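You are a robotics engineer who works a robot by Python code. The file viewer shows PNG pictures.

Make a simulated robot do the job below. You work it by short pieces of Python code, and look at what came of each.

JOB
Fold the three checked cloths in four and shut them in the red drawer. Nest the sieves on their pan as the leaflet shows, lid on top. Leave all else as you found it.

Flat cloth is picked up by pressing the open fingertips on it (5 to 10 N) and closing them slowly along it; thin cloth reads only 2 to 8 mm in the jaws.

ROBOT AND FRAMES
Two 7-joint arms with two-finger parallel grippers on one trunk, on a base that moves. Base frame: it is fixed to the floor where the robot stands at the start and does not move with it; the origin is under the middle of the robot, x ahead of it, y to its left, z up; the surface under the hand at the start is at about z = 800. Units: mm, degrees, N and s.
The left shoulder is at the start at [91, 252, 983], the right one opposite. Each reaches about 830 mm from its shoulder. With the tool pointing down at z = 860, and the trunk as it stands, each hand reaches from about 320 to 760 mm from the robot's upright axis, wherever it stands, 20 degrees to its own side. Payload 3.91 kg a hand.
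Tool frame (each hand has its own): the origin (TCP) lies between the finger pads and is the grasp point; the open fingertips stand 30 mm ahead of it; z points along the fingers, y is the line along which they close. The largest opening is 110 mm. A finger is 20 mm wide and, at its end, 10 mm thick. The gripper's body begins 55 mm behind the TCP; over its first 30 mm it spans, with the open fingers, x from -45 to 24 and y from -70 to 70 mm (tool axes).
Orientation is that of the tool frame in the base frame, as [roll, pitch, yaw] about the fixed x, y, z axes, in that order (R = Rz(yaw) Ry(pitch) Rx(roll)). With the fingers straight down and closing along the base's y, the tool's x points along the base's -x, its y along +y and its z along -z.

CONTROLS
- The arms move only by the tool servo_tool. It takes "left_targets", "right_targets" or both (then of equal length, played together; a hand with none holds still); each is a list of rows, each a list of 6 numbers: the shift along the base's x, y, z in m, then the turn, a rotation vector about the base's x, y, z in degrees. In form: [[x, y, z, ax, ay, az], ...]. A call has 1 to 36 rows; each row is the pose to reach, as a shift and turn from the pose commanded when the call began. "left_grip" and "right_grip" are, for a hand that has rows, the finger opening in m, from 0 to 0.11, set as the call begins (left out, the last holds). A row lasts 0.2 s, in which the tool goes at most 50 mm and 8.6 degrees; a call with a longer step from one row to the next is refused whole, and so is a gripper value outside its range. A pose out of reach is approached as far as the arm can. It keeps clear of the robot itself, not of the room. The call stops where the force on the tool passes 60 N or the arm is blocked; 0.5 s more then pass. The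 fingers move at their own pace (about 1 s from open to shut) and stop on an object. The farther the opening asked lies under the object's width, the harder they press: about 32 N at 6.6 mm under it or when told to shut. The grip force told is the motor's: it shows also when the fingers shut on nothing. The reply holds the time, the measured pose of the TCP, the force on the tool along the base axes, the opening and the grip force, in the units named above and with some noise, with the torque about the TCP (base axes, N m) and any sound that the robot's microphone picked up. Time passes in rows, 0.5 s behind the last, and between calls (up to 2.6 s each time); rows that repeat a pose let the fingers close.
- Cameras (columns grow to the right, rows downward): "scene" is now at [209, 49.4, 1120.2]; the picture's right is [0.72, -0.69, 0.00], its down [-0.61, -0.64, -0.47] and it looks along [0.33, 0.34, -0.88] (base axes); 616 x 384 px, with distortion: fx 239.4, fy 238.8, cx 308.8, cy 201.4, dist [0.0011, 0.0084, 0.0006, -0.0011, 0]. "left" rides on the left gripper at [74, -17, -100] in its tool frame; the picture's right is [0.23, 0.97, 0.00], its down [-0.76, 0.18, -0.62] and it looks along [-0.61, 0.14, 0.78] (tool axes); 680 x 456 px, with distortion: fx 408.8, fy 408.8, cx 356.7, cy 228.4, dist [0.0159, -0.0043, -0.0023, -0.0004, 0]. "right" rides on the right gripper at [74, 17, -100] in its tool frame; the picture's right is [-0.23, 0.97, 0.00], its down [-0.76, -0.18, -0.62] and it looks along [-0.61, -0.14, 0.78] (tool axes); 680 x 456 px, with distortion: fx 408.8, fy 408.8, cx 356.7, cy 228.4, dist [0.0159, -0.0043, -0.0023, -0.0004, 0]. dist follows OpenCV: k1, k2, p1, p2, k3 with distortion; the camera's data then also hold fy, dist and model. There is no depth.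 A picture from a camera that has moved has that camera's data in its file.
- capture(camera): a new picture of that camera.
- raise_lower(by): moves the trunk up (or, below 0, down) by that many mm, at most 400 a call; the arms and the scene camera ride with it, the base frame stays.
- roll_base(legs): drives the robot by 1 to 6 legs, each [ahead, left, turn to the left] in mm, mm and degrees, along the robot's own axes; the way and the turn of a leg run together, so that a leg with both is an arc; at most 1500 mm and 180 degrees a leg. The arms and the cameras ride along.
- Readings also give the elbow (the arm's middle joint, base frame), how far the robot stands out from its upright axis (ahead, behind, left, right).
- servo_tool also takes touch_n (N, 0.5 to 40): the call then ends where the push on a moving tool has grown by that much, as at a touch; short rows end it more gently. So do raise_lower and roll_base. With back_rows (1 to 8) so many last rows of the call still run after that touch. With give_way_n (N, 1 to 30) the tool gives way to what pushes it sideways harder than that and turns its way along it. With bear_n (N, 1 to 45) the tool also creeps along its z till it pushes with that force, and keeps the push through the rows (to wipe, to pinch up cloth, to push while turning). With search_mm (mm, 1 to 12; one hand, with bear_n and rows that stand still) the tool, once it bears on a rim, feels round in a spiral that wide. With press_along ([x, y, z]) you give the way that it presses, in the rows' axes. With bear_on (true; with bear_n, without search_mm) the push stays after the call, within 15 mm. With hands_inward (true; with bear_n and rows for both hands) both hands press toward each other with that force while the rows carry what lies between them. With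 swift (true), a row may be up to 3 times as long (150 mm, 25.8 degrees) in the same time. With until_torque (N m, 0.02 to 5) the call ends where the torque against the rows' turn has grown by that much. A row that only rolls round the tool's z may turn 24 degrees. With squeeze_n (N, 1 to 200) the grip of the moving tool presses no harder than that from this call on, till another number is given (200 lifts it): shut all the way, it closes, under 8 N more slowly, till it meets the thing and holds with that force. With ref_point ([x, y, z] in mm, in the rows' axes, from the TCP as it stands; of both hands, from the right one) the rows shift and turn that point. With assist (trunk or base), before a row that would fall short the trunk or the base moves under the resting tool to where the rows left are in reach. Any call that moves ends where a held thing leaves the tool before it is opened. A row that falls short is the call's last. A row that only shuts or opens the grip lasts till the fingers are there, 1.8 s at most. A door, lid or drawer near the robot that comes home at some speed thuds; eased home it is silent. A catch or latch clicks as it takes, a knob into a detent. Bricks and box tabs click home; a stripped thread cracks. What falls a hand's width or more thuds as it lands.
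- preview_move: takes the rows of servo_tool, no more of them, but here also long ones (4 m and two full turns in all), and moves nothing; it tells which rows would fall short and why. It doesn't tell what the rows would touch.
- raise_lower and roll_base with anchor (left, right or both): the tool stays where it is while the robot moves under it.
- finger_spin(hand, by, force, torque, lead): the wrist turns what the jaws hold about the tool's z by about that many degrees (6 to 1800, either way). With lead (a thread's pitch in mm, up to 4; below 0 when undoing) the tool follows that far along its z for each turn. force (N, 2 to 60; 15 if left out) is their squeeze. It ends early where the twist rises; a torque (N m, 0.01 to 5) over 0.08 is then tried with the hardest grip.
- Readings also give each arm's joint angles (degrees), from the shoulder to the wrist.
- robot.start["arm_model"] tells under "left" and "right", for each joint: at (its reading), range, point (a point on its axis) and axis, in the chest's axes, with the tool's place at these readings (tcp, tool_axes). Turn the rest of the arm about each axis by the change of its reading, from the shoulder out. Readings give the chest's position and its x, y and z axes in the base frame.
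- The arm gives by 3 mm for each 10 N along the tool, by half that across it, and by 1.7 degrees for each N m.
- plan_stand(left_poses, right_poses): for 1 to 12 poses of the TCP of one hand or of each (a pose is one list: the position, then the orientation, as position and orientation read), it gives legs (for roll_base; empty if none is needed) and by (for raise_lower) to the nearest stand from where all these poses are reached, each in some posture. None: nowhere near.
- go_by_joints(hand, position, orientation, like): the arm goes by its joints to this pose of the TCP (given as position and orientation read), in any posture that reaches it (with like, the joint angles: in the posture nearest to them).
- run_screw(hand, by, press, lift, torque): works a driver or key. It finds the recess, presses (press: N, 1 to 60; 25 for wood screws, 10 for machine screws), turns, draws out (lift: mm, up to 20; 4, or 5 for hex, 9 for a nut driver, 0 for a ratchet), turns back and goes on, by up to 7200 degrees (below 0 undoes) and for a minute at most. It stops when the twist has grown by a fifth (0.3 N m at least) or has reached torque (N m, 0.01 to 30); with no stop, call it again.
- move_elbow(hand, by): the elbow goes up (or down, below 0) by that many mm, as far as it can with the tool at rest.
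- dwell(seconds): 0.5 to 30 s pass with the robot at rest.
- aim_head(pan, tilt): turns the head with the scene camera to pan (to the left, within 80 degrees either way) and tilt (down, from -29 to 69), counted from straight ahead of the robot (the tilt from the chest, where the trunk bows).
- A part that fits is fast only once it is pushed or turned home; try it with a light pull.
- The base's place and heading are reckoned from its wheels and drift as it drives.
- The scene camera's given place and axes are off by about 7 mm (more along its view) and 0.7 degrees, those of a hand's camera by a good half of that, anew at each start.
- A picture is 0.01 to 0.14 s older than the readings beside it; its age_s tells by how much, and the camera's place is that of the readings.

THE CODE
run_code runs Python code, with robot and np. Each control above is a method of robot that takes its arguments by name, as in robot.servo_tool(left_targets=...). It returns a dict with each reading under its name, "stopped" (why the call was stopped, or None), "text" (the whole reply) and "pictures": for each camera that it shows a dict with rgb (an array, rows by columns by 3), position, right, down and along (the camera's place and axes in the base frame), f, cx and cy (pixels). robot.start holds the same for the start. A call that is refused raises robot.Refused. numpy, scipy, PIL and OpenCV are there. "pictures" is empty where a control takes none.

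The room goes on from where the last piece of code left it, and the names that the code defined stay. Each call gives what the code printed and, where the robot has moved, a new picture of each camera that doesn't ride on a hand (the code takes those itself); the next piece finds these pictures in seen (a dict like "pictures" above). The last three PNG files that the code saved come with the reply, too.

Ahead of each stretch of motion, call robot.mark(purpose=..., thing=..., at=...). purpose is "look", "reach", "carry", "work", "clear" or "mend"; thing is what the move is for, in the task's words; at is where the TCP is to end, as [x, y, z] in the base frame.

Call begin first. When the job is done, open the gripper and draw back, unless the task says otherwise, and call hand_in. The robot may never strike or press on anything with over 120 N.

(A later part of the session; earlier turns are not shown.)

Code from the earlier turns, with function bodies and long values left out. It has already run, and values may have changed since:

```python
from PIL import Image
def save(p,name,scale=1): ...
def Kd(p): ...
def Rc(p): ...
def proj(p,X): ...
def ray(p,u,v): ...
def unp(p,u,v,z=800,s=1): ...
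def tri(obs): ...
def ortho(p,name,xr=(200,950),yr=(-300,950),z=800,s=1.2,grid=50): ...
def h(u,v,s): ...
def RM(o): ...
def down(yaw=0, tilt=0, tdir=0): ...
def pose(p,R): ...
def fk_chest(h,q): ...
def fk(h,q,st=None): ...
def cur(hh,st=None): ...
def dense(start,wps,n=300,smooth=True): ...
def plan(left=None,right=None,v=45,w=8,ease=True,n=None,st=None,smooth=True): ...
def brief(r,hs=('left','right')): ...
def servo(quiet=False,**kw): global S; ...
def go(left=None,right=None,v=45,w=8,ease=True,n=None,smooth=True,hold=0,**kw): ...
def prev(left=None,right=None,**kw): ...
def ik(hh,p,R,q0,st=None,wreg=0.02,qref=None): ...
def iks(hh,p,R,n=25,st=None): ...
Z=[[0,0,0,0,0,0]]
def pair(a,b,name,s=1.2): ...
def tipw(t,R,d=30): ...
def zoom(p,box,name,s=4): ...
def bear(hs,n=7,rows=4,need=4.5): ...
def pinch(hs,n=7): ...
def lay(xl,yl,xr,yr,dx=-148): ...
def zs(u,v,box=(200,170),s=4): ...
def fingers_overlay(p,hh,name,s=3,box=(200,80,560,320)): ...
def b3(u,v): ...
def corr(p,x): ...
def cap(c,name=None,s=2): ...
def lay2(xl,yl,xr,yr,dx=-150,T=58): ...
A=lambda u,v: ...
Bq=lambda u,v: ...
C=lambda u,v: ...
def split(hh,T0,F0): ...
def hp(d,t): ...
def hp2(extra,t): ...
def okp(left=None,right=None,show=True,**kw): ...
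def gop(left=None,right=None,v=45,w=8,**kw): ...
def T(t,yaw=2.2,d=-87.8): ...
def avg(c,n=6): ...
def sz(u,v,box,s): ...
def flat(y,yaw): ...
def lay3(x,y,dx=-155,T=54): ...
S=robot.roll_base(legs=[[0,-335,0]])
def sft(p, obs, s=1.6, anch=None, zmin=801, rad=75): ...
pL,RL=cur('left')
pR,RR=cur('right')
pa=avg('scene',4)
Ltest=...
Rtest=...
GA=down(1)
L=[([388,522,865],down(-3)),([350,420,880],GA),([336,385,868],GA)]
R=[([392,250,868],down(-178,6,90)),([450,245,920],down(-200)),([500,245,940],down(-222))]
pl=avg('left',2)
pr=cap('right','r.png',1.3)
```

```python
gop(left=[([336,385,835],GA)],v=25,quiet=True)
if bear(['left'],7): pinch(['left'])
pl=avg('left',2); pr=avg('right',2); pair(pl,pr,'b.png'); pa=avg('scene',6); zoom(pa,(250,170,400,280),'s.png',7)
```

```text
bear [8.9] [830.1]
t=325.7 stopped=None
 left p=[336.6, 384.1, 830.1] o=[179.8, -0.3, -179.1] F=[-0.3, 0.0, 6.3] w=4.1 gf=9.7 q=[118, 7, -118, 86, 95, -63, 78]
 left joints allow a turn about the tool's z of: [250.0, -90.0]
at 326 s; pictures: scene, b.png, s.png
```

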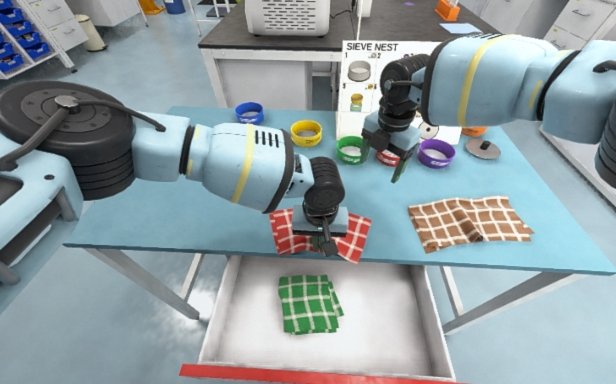

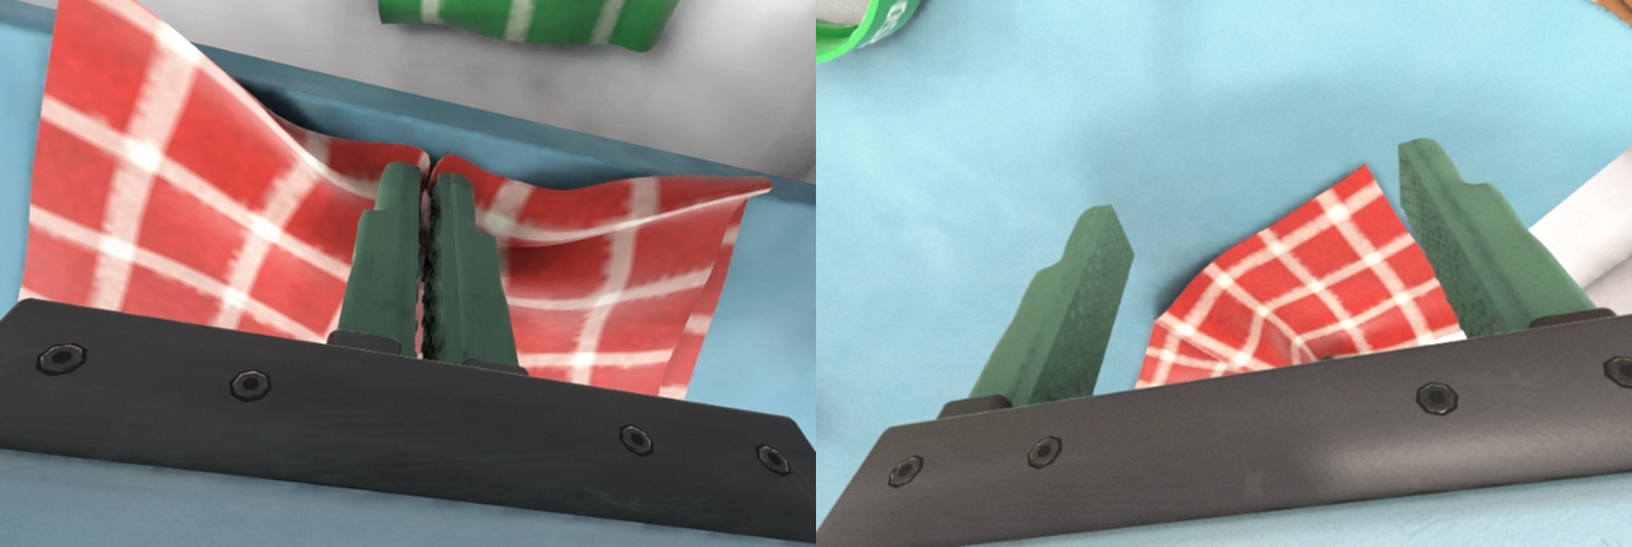

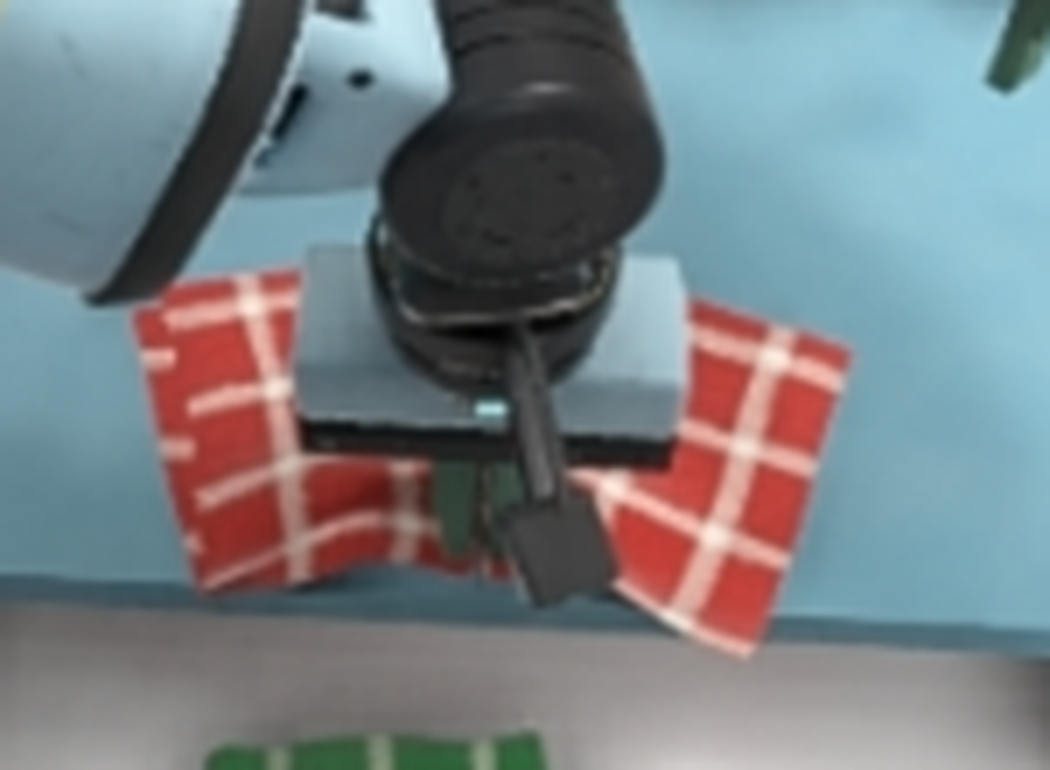

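```python
pr=avg('right',4); zoom(pr,(240,120,560,340),'r.png',4)
```

```text
at 326 s; pictures: r.png
```

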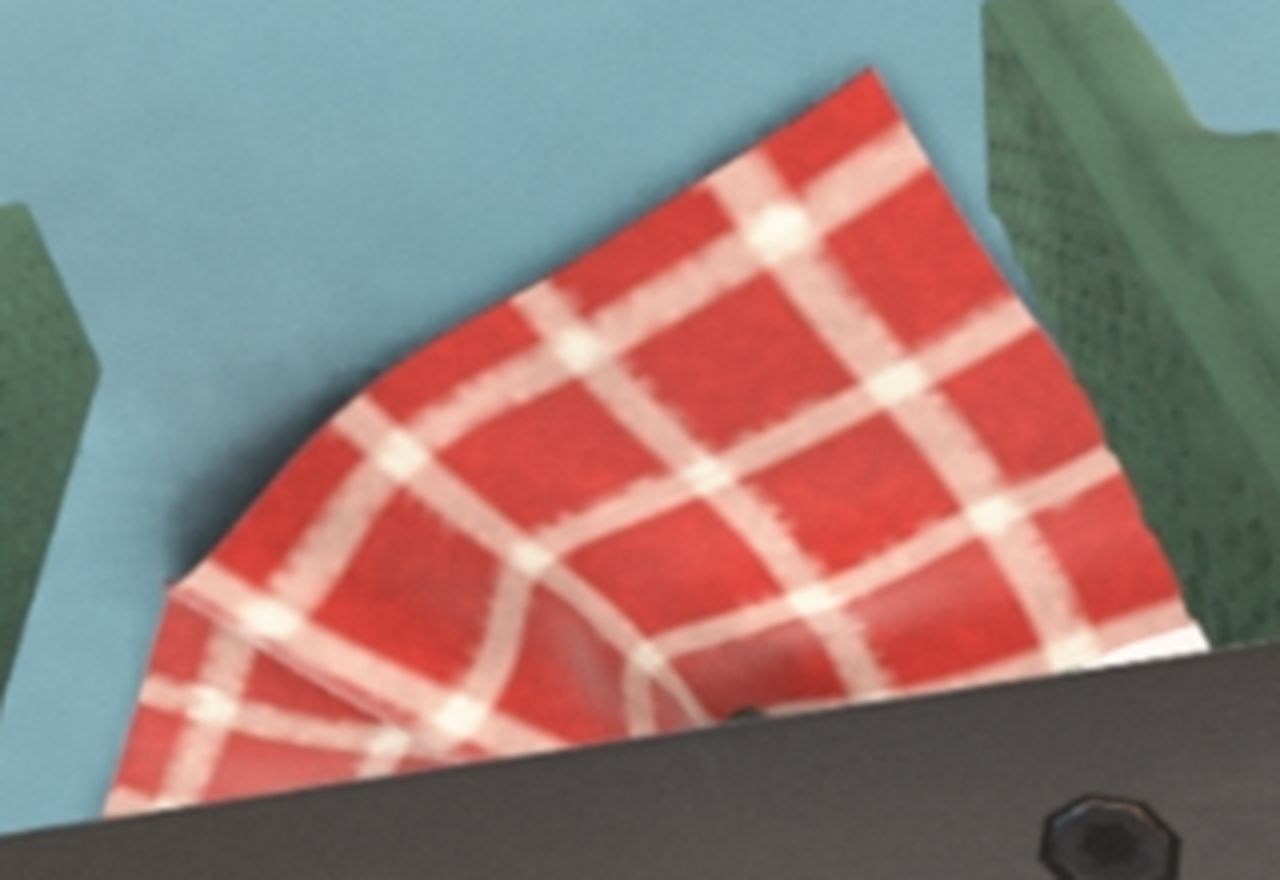

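```python
def zz(u,v): return (240+(u+.5)/4-.5,120+(v+.5)/4-.5)
c=lambda i:(i-4)*39.0
o0={(0,c(7)+30):(872,68),(0,c(7)):(735,165),(17,c(7)):(780,232),(56,c(7)):(895,385),(95,c(7)):(993,512),(0,c(6)):(530,290),(17,c(6)):(578,350),(56,c(6)):(707,477),(95,c(6)):(810,600),
(0,c(5)):(347,408),(17,c(5)):(402,457),(56,c(5)):(530,558),(95,c(5)):(645,655),(0,c(4)):(192,570),(17,c(4)):(268,617),(56,c(4)):(458,720),(0,c(3)):(143,688),(17,c(3)):(210,708),(56,c(3)):(388,745),(0,-9):(168,586)}
res=sft(pr,{k:zz(*v) for k,v in o0.items()},s=1,zmin=803)
for k,v in res.items(): print(k,v)
```

```text
(0, 147.0) [430, 245, 803]
(0, 117.0) [437, 270, 803]
(17, 117.0) [422, 276, 803]
(56, 117.0) [388, 285, 808]
(95, 117.0) [350, 297, 806]
(0, 78.0) [451, 308, 806]
(17, 78.0) [436, 313, 806]
(56, 78.0) [401, 320, 809]
(95, 78.0) [364, 333, 808]
(0, 39.0) [463, 345, 809]
(17, 39.0) [448, 350, 807]
(56, 39.0) [413, 358, 805]
(95, 39.0) [377, 367, 804]
(0, 0.0) [473, 379, 827]
(17, 0.0) [455, 382, 826]
(56, 0.0) [420, 372, 840]
(0, -39.0) [464, 415, 824]
(17, -39.0) [451, 412, 824]
(56, -39.0) [414, 406, 819]
(0, -9) [474, 386, 826]
at 326 s; pictures: none, as the robot has not moved
```

```python
robot.mark(purpose='reach',thing='red checked cloth (grip the ridge)',at=[393,383,838])
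servo(left_targets=[[0,0,.008,0,0,0],[0,0,.016,0,0,0],[0,0,.02,0,0,0]],left_grip=.044,quiet=True)
gop(left=[([365,384,852],GA),([391,383,846],GA),([393,383,838],GA)],v=18,quiet=True)
p1=avg('left',2); r1=avg('right',2)
servo(left_targets=Z,left_grip=0)
p2=avg('left',2); r2=avg('right',2); pair(p1,p2,'a.png'); pair(r1,r2,'b.png')
```

```text
t=328.9 stopped=None
 left p=[392.9, 383.1, 838.5] o=[179.8, 0.2, -179.1] F=[-0.3, -0.2, 1.7] w=3.7 gf=32.0 q=[116, 5, -114, 72, 98, -67, 66]
 left joints allow a turn about the tool's z of: [230.0, -120.0]
at 329 s; pictures: scene, a.png, b.png
```

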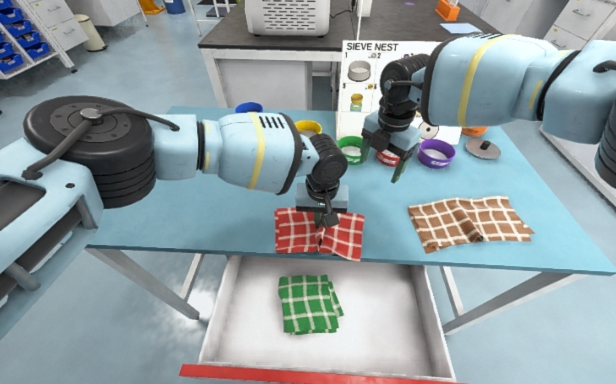

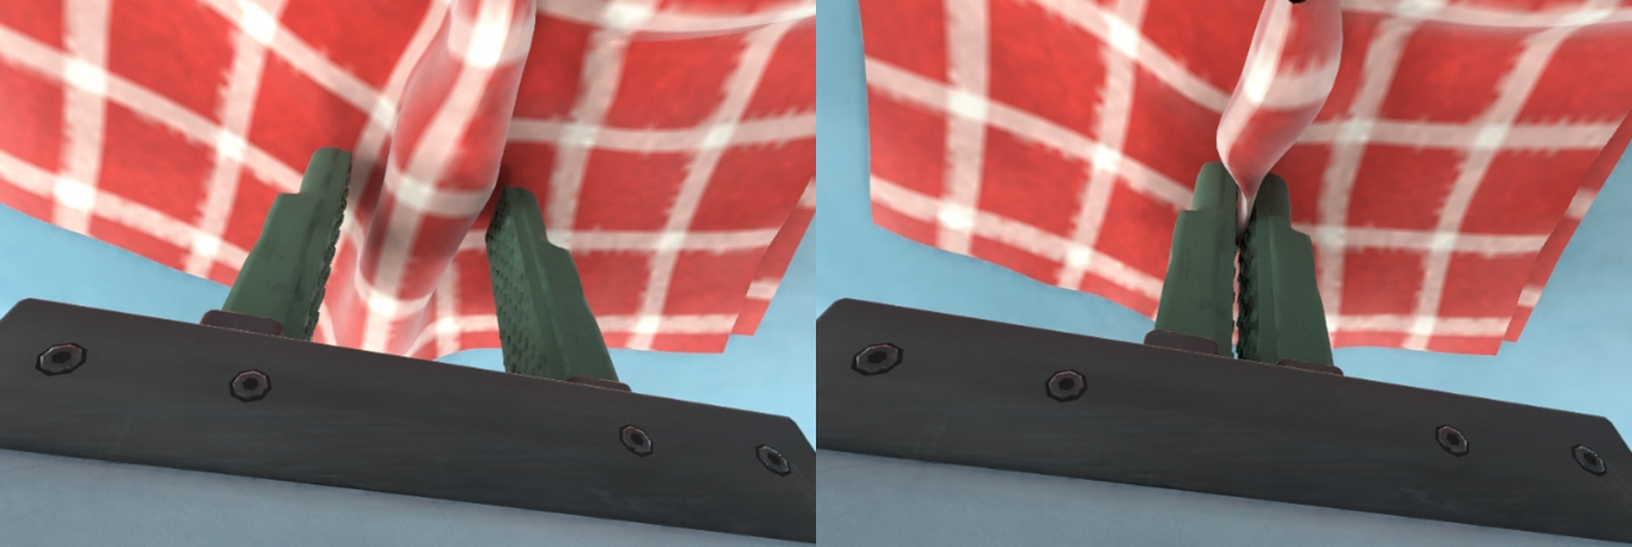

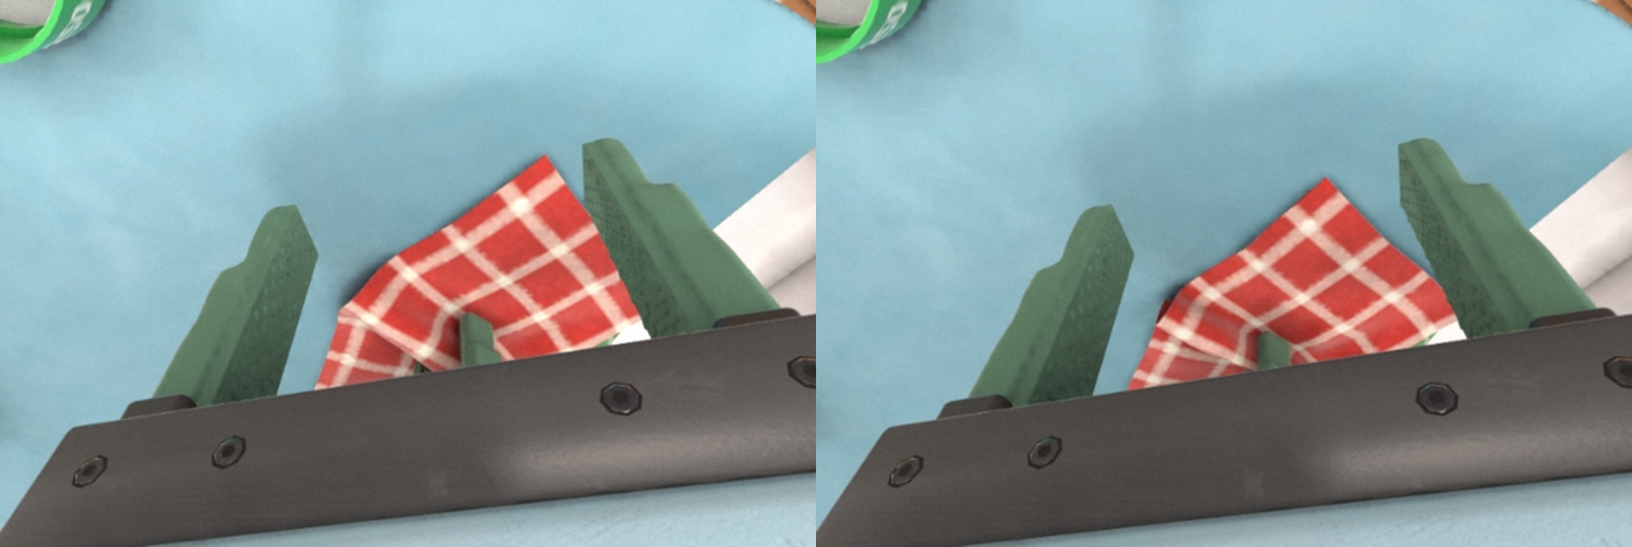

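```python
robot.mark(purpose='work',thing='red checked cloth (second fold)',at=[385,383,965])
gop(left=[([392,383,890],GA),([385,383,965],GA)],v=30)
pl=avg('left',2); pr=avg('right',2); pair(pl,pr,'b.png'); pa=avg('scene',6); zoom(pa,(260,150,400,270),'s.png',7)
```

```text
t=330.5 stopped=None
 left p=[384.7, 382.7, 964.4] o=[-179.7, -0.2, -179.0] F=[-0.3, -0.3, -0.5] w=3.6 gf=32.0 q=[128, 8, -108, 79, 106, -77, 68]
 left joints allow a turn about the tool's z of: [240.0, -110.0]
at 332 s; pictures: scene, b.png, s.png
```

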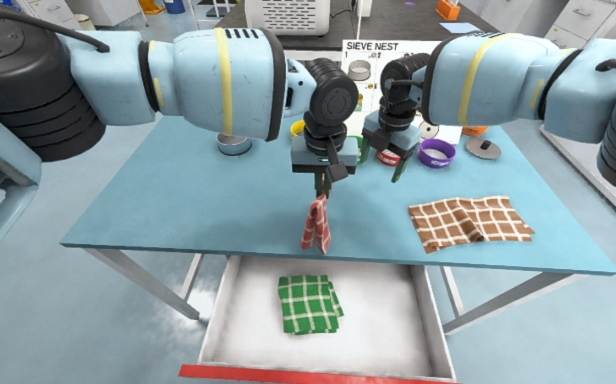

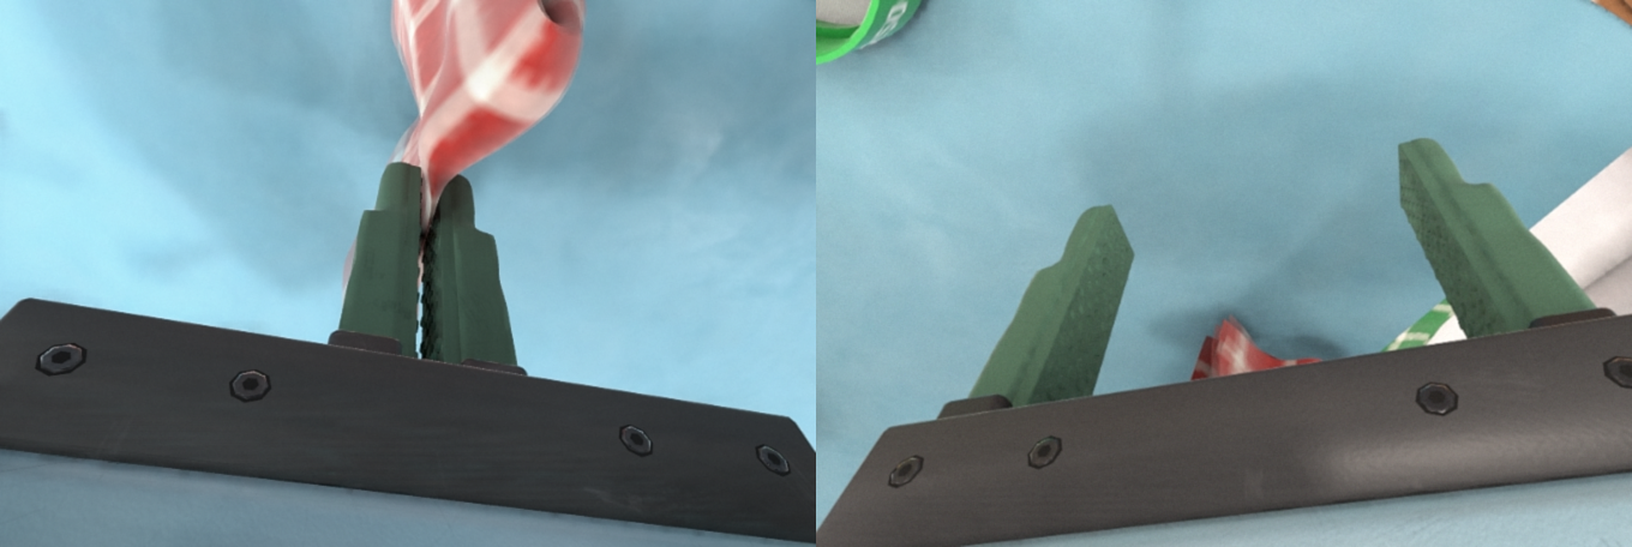

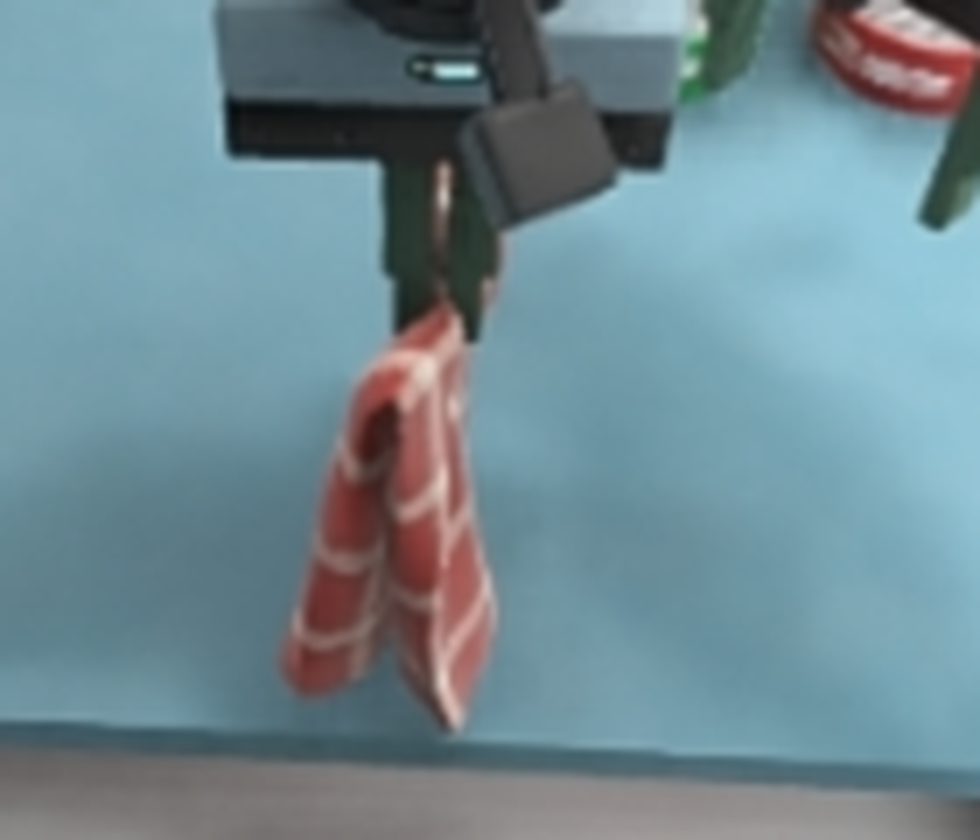

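```python
robot.mark(purpose='carry',thing='red checked cloth (into the red drawer)',at=[200,155,850])
L=[tipw([290,320,945],T(2)),tipw([210,210,905],T(8)),tipw([200,148,825],T(12))]
R=[([500,150,950],down(-200)),([495,60,935],down(-178)),([490,15,915],down(-166))]
gop(left=L,right=R,v=36,right_grip=.104,quiet=True)
robot.mark(purpose='work',thing='red checked cloth (second fold)',at=[204,290,724])
wb=[tipw([200,152,795],T(16)),tipw([201,185,757],T(28)),tipw([203,230,722],T(40)),tipw([204,268,702],T(45))]
gop(left=wb,v=22,w=6)
pa=avg('scene',6); ortho(pa,'o.png',(80,350),(100,520),685,2.8); pl=avg('left',2); save(pl,'l.png',1.3)
```

```text
t=338.0 stopped=None
 left p=[203.2, 289.3, 723.1] o=[-135.4, 0.1, -177.6] F=[-1.8, -0.9, 0.4] w=3.6 gf=31.9 q=[79, 20, -102, 100, 49, -31, 93]
 left joints allow a turn about the tool's z of: [360.0, -140.0]
at 338 s; pictures: scene, o.png, l.png
```

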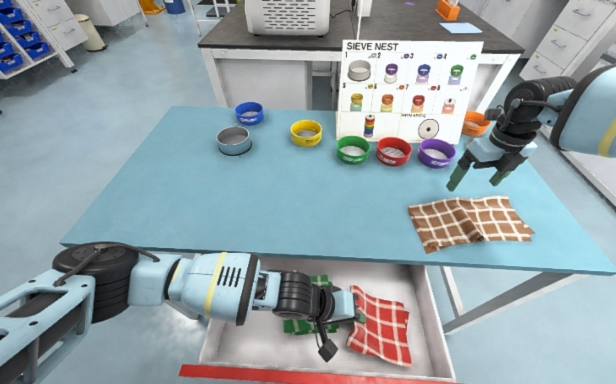

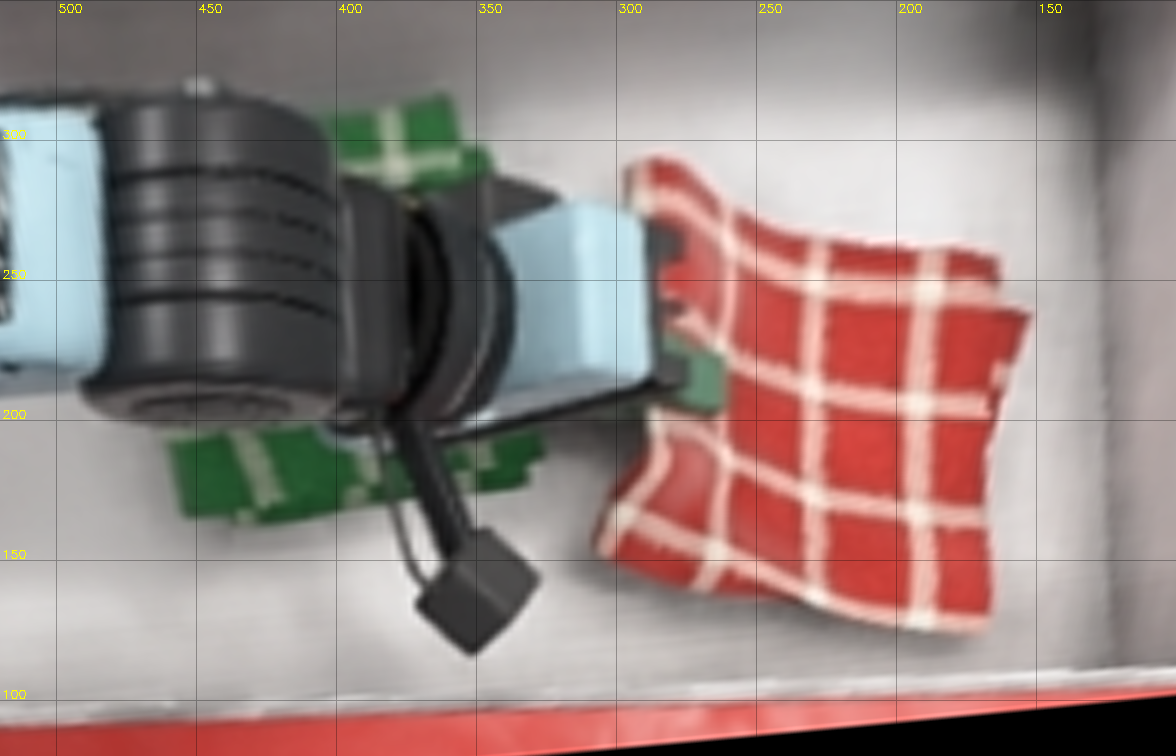

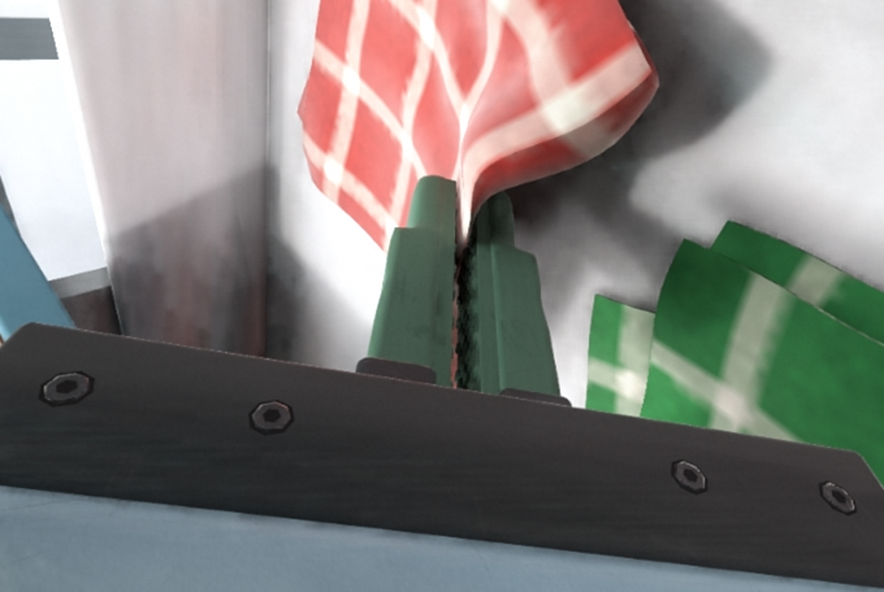

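```python
robot.mark(purpose='clear',thing='red checked cloth',at=[380,780,980])
go(left=[tipw([204,269,702],T(45)),tipw([204,286,707],T(45)),tipw([204,310,730],T(42))],n=7,left_grip=.022,quiet=True)
gop(left=[tipw([204,345,800],T(30)),([235,480,915],down(-10,12,-88)),([380,780,980],down(-30))],left_grip=.04,quiet=True)
pa=avg('scene',8); ortho(pa,'o.png',(80,350),(100,640),685,2.4)
pr=avg('right',3); a=ortho(pa,None,(300,580),(-190,190),804,2); b=ortho(pr,None,(300,580),(-190,190),804,2); Image.fromarray(np.hstack([a,b])).save('b.png'); save(pr,'r.png',1.5)
```

```text
at 343 s; pictures: scene, o.png, b.png, r.png
```

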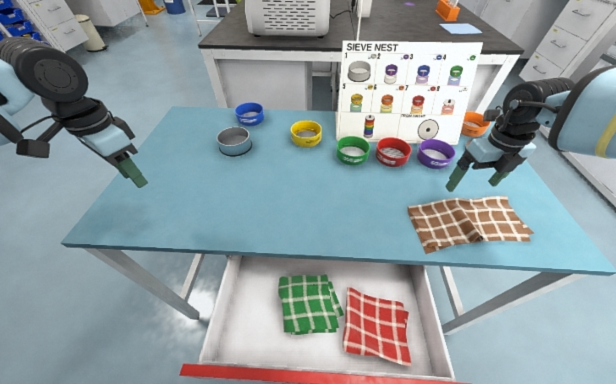

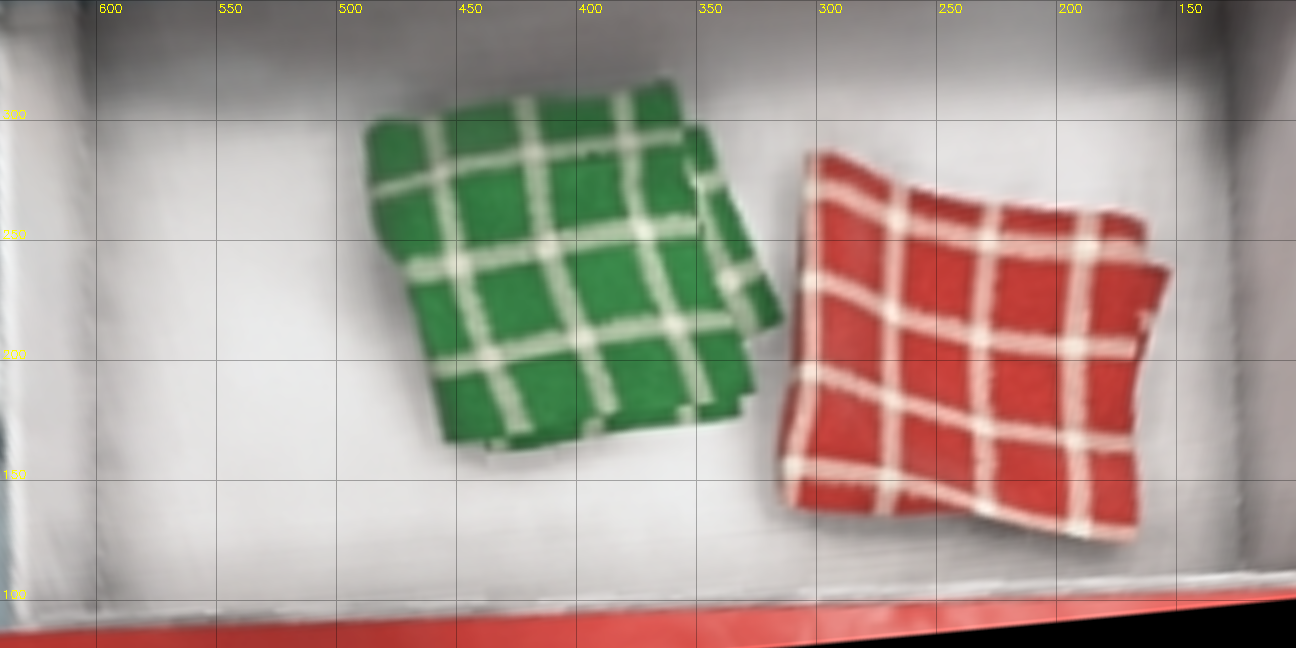

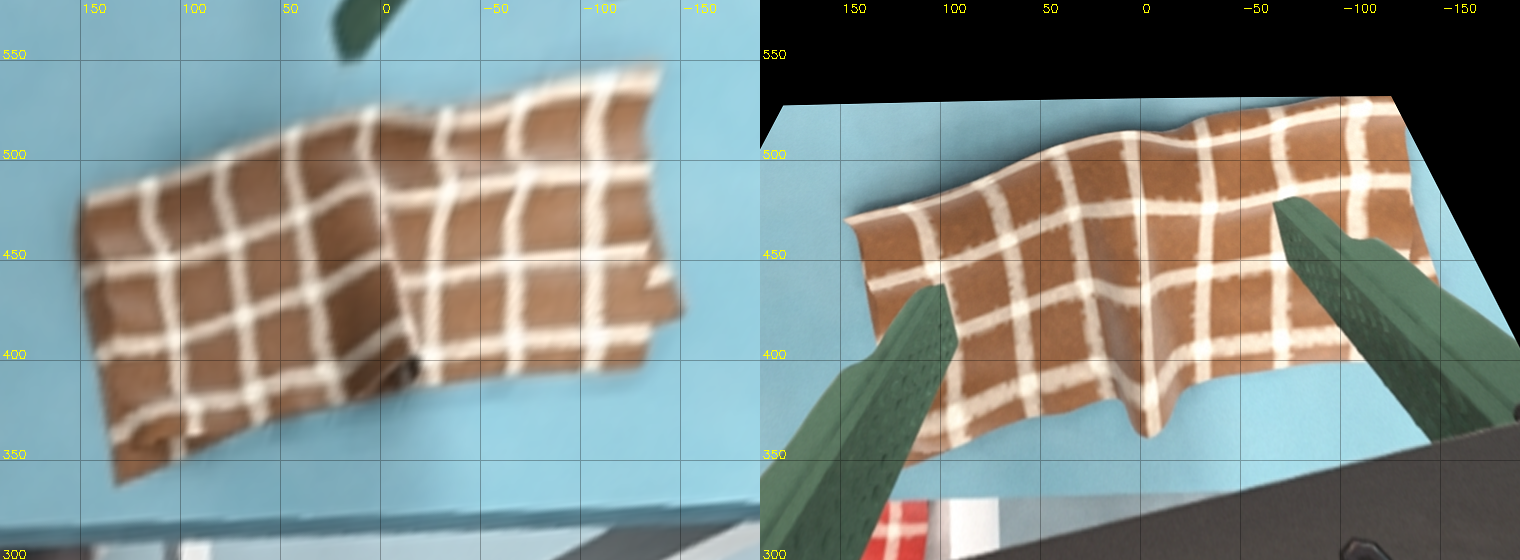

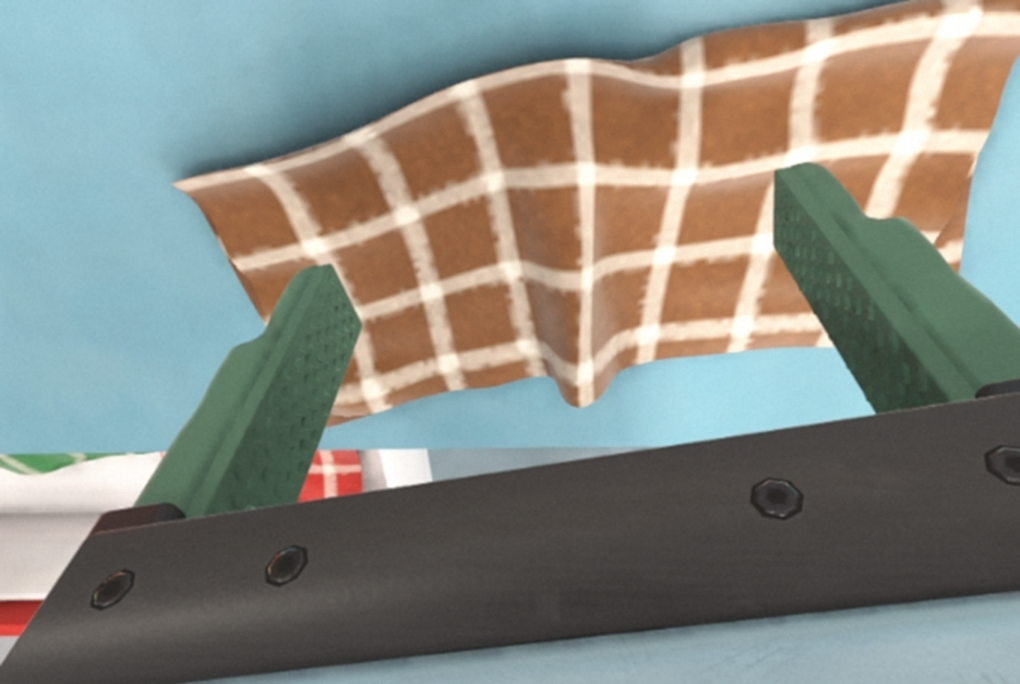

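```python
robot.mark(purpose='reach',thing='brown checked cloth (second fold)',at=[503,7,831])
GA=down(-171)
gop(right=[([500,8,870],GA),([503,7,835],GA)],v=32,right_grip=.104,quiet=True)
if bear(['right'],7): pinch(['right'])
pr=avg('right',2); save(pr,'r.png',1.4); pa=avg('scene',8); zoom(pa,(400,170,550,270),'s.png',7)
```

```text
bear [7.6] [830.5]
t=348.3 stopped=None
 right p=[503.1, 7.0, 830.7] o=[-179.7, 0.0, 8.7] F=[-0.8, -0.7, 7.3] w=4.8 gf=21.0 q=[113, 29, -122, 44, -66, 67, 1]
 right joints allow a turn about the tool's z of: [170.0, -170.0]
at 348 s; pictures: scene, r.png, s.png
```

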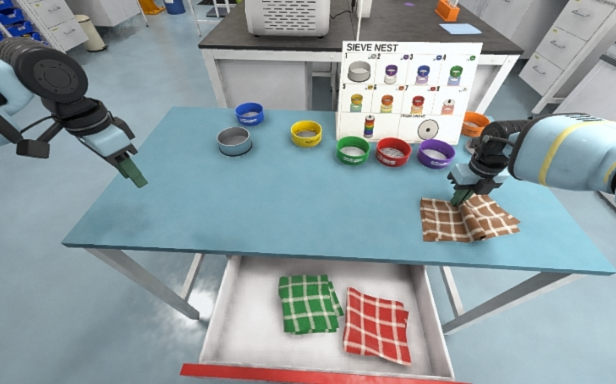

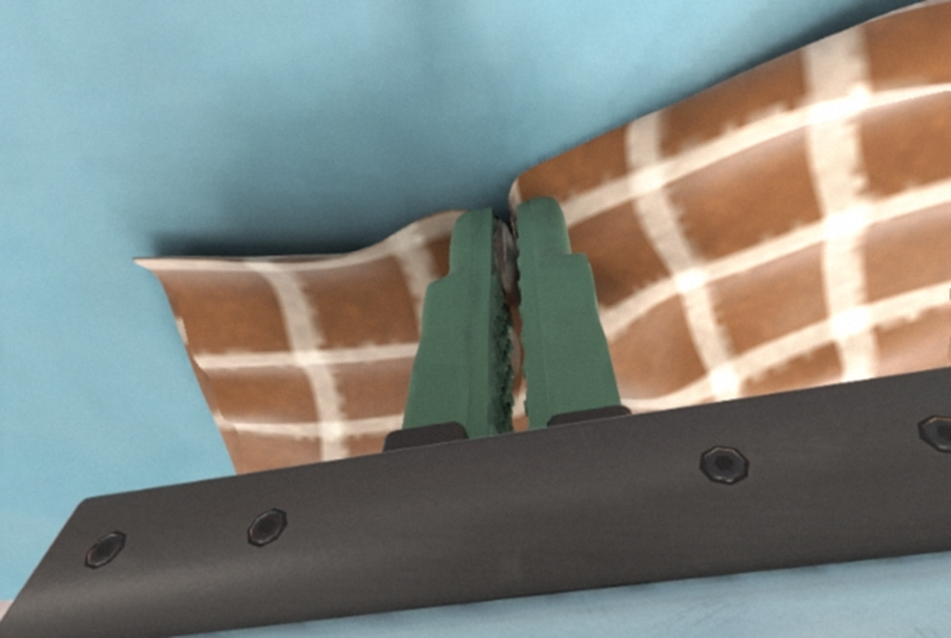

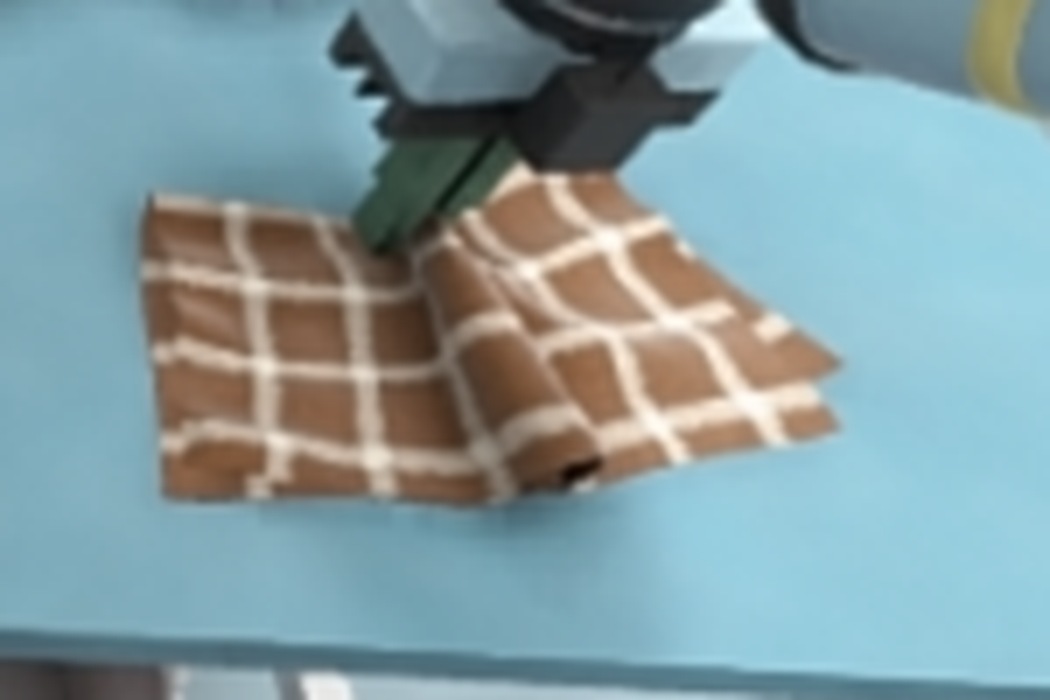

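```python
pa=avg('scene',14); zoom(pa,(440,185,500,250),'s.png',15)
zoom(avg('right',4),(250,100,500,330),'r.png',4)
print(proj(pa,[[503,7,800],[503,7,825],[503,7,850],[450,0,800],[450,0,830],[450,0,850],[385,-5,825]]))
```

```text
[[457.2321295  204.67864241]
 [461.59444557 198.88199459]
 [466.22457336 192.73434572]
 [466.13137867 220.16918044]
 [472.03056415 213.3574592 ]
 [476.21909098 208.52567597]
 [482.60581047 236.18444302]]
at 348 s; pictures: s.png, r.png
```

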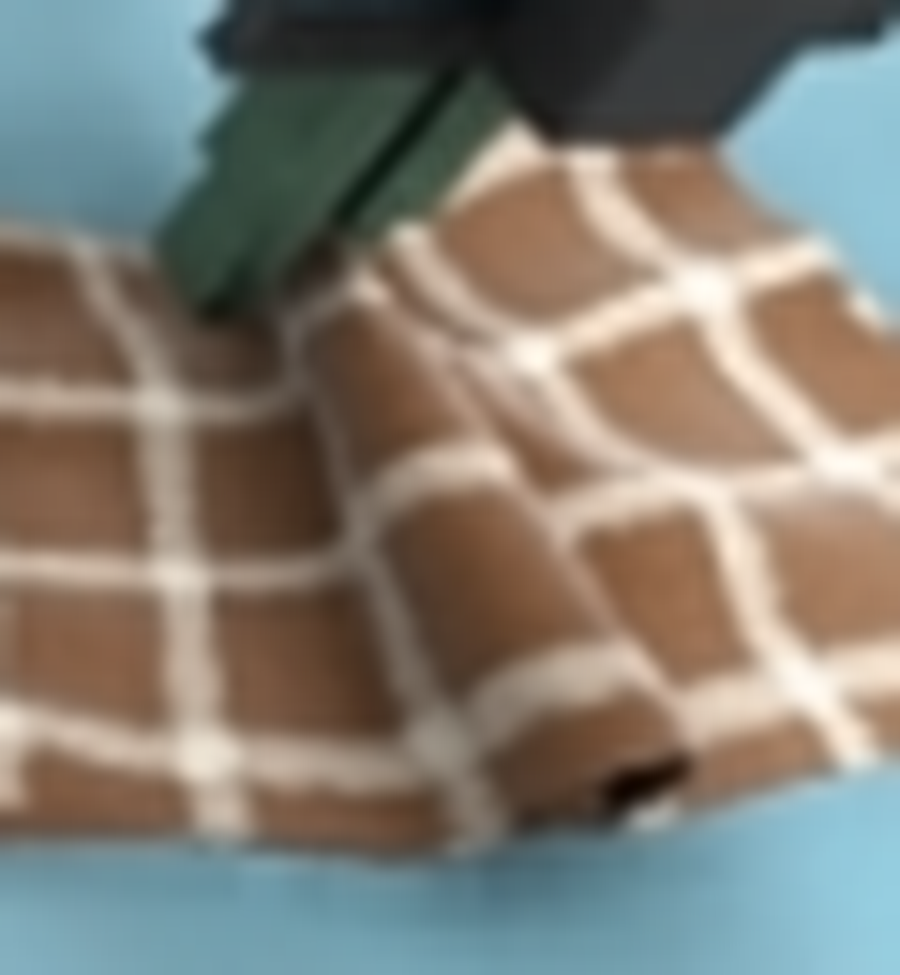

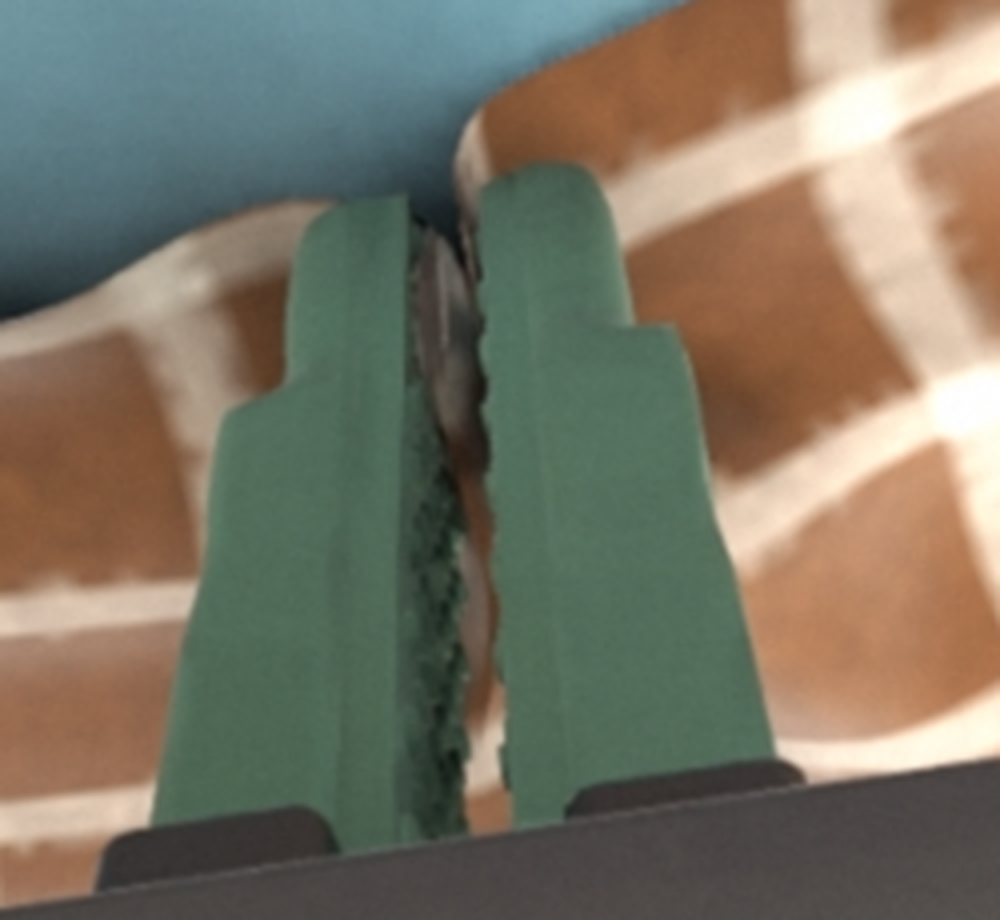

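```python
for (u,v),zs_ in (((350,555),(805,)),((300,400),(805,)),((440,760),(805,)),((505,465),(825,835,845)),((640,660),(825,835,845))):
    print([unp(pa,*sz(u,v,(440,185),15),z).round().tolist() for z in zs_])
robot.mark(purpose='reach',thing='brown checked cloth (grip the ridge)',at=[448,2,838])
GA=down(-174)
servo(right_targets=[[0,0,.008,0,0,0],[0,0,.016,0,0,0],[0,0,.02,0,0,0]],right_grip=.05,quiet=True)
gop(right=[([475,5,852],GA),([450,3,847],GA),([448,3,840],GA)],v=18,quiet=True)
pr=avg('right',2); save(pr,'r.png',1.4); pa=avg('scene',8); zoom(pa,(400,170,550,270),'s.png',7)
```

```text
[[441.0, 14.0, 805.0]]
[[475.0, 12.0, 805.0]]
[[399.0, 12.0, 805.0]]
[[447.0, -4.0, 825.0], [439.0, 3.0, 835.0], [431.0, 11.0, 845.0]]
[[408.0, -12.0, 825.0], [400.0, -4.0, 835.0], [393.0, 4.0, 845.0]]
at 351 s; pictures: scene, r.png, s.png
```

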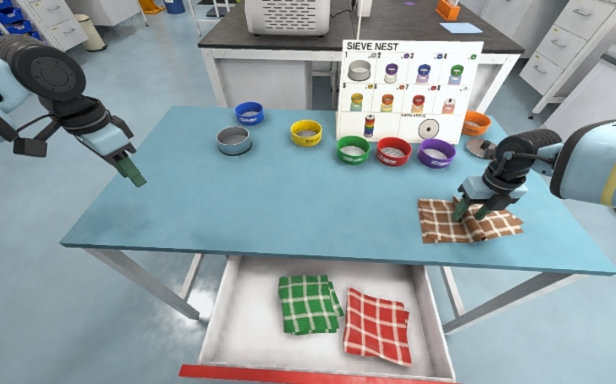

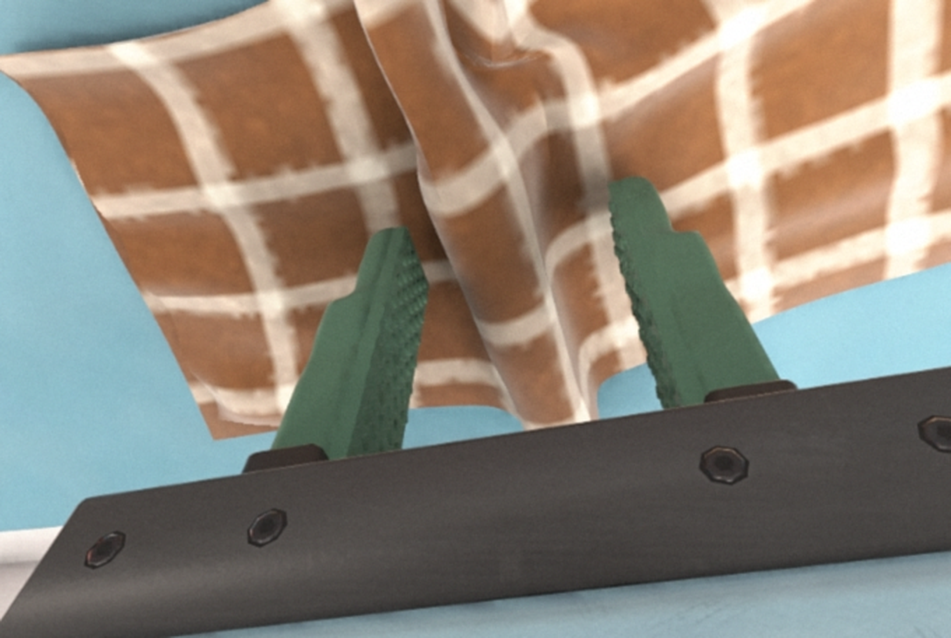

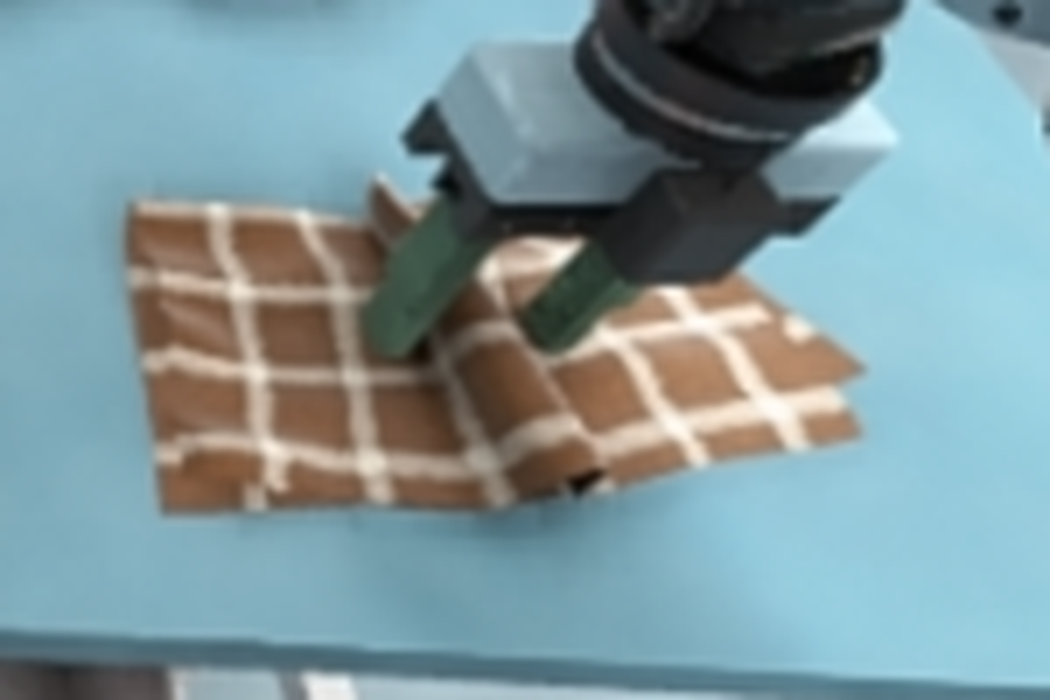

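```python
servo(right_targets=[[0,0,-.003,0,0,0]],right_grip=0)
p1=avg('right',2)
if S['right_grip_width']>6: servo(right_targets=Z,right_grip=0); p1=avg('right',2)
save(p1,'r.png',1.3); pa=avg('scene',6); zoom(pa,(400,170,550,270),'s.png',7)
```

```text
t=351.4 stopped=None
 right p=[447.7, 4.0, 837.6] o=[-179.9, -0.3, 6.2] F=[0.2, 0.2, 1.0] w=3.2 gf=32.2 q=[120, 42, -123, 70, -75, 63, 17]
 right joints allow a turn about the tool's z of: [160.0, -190.0]
at 351 s; pictures: scene, r.png, s.png
```

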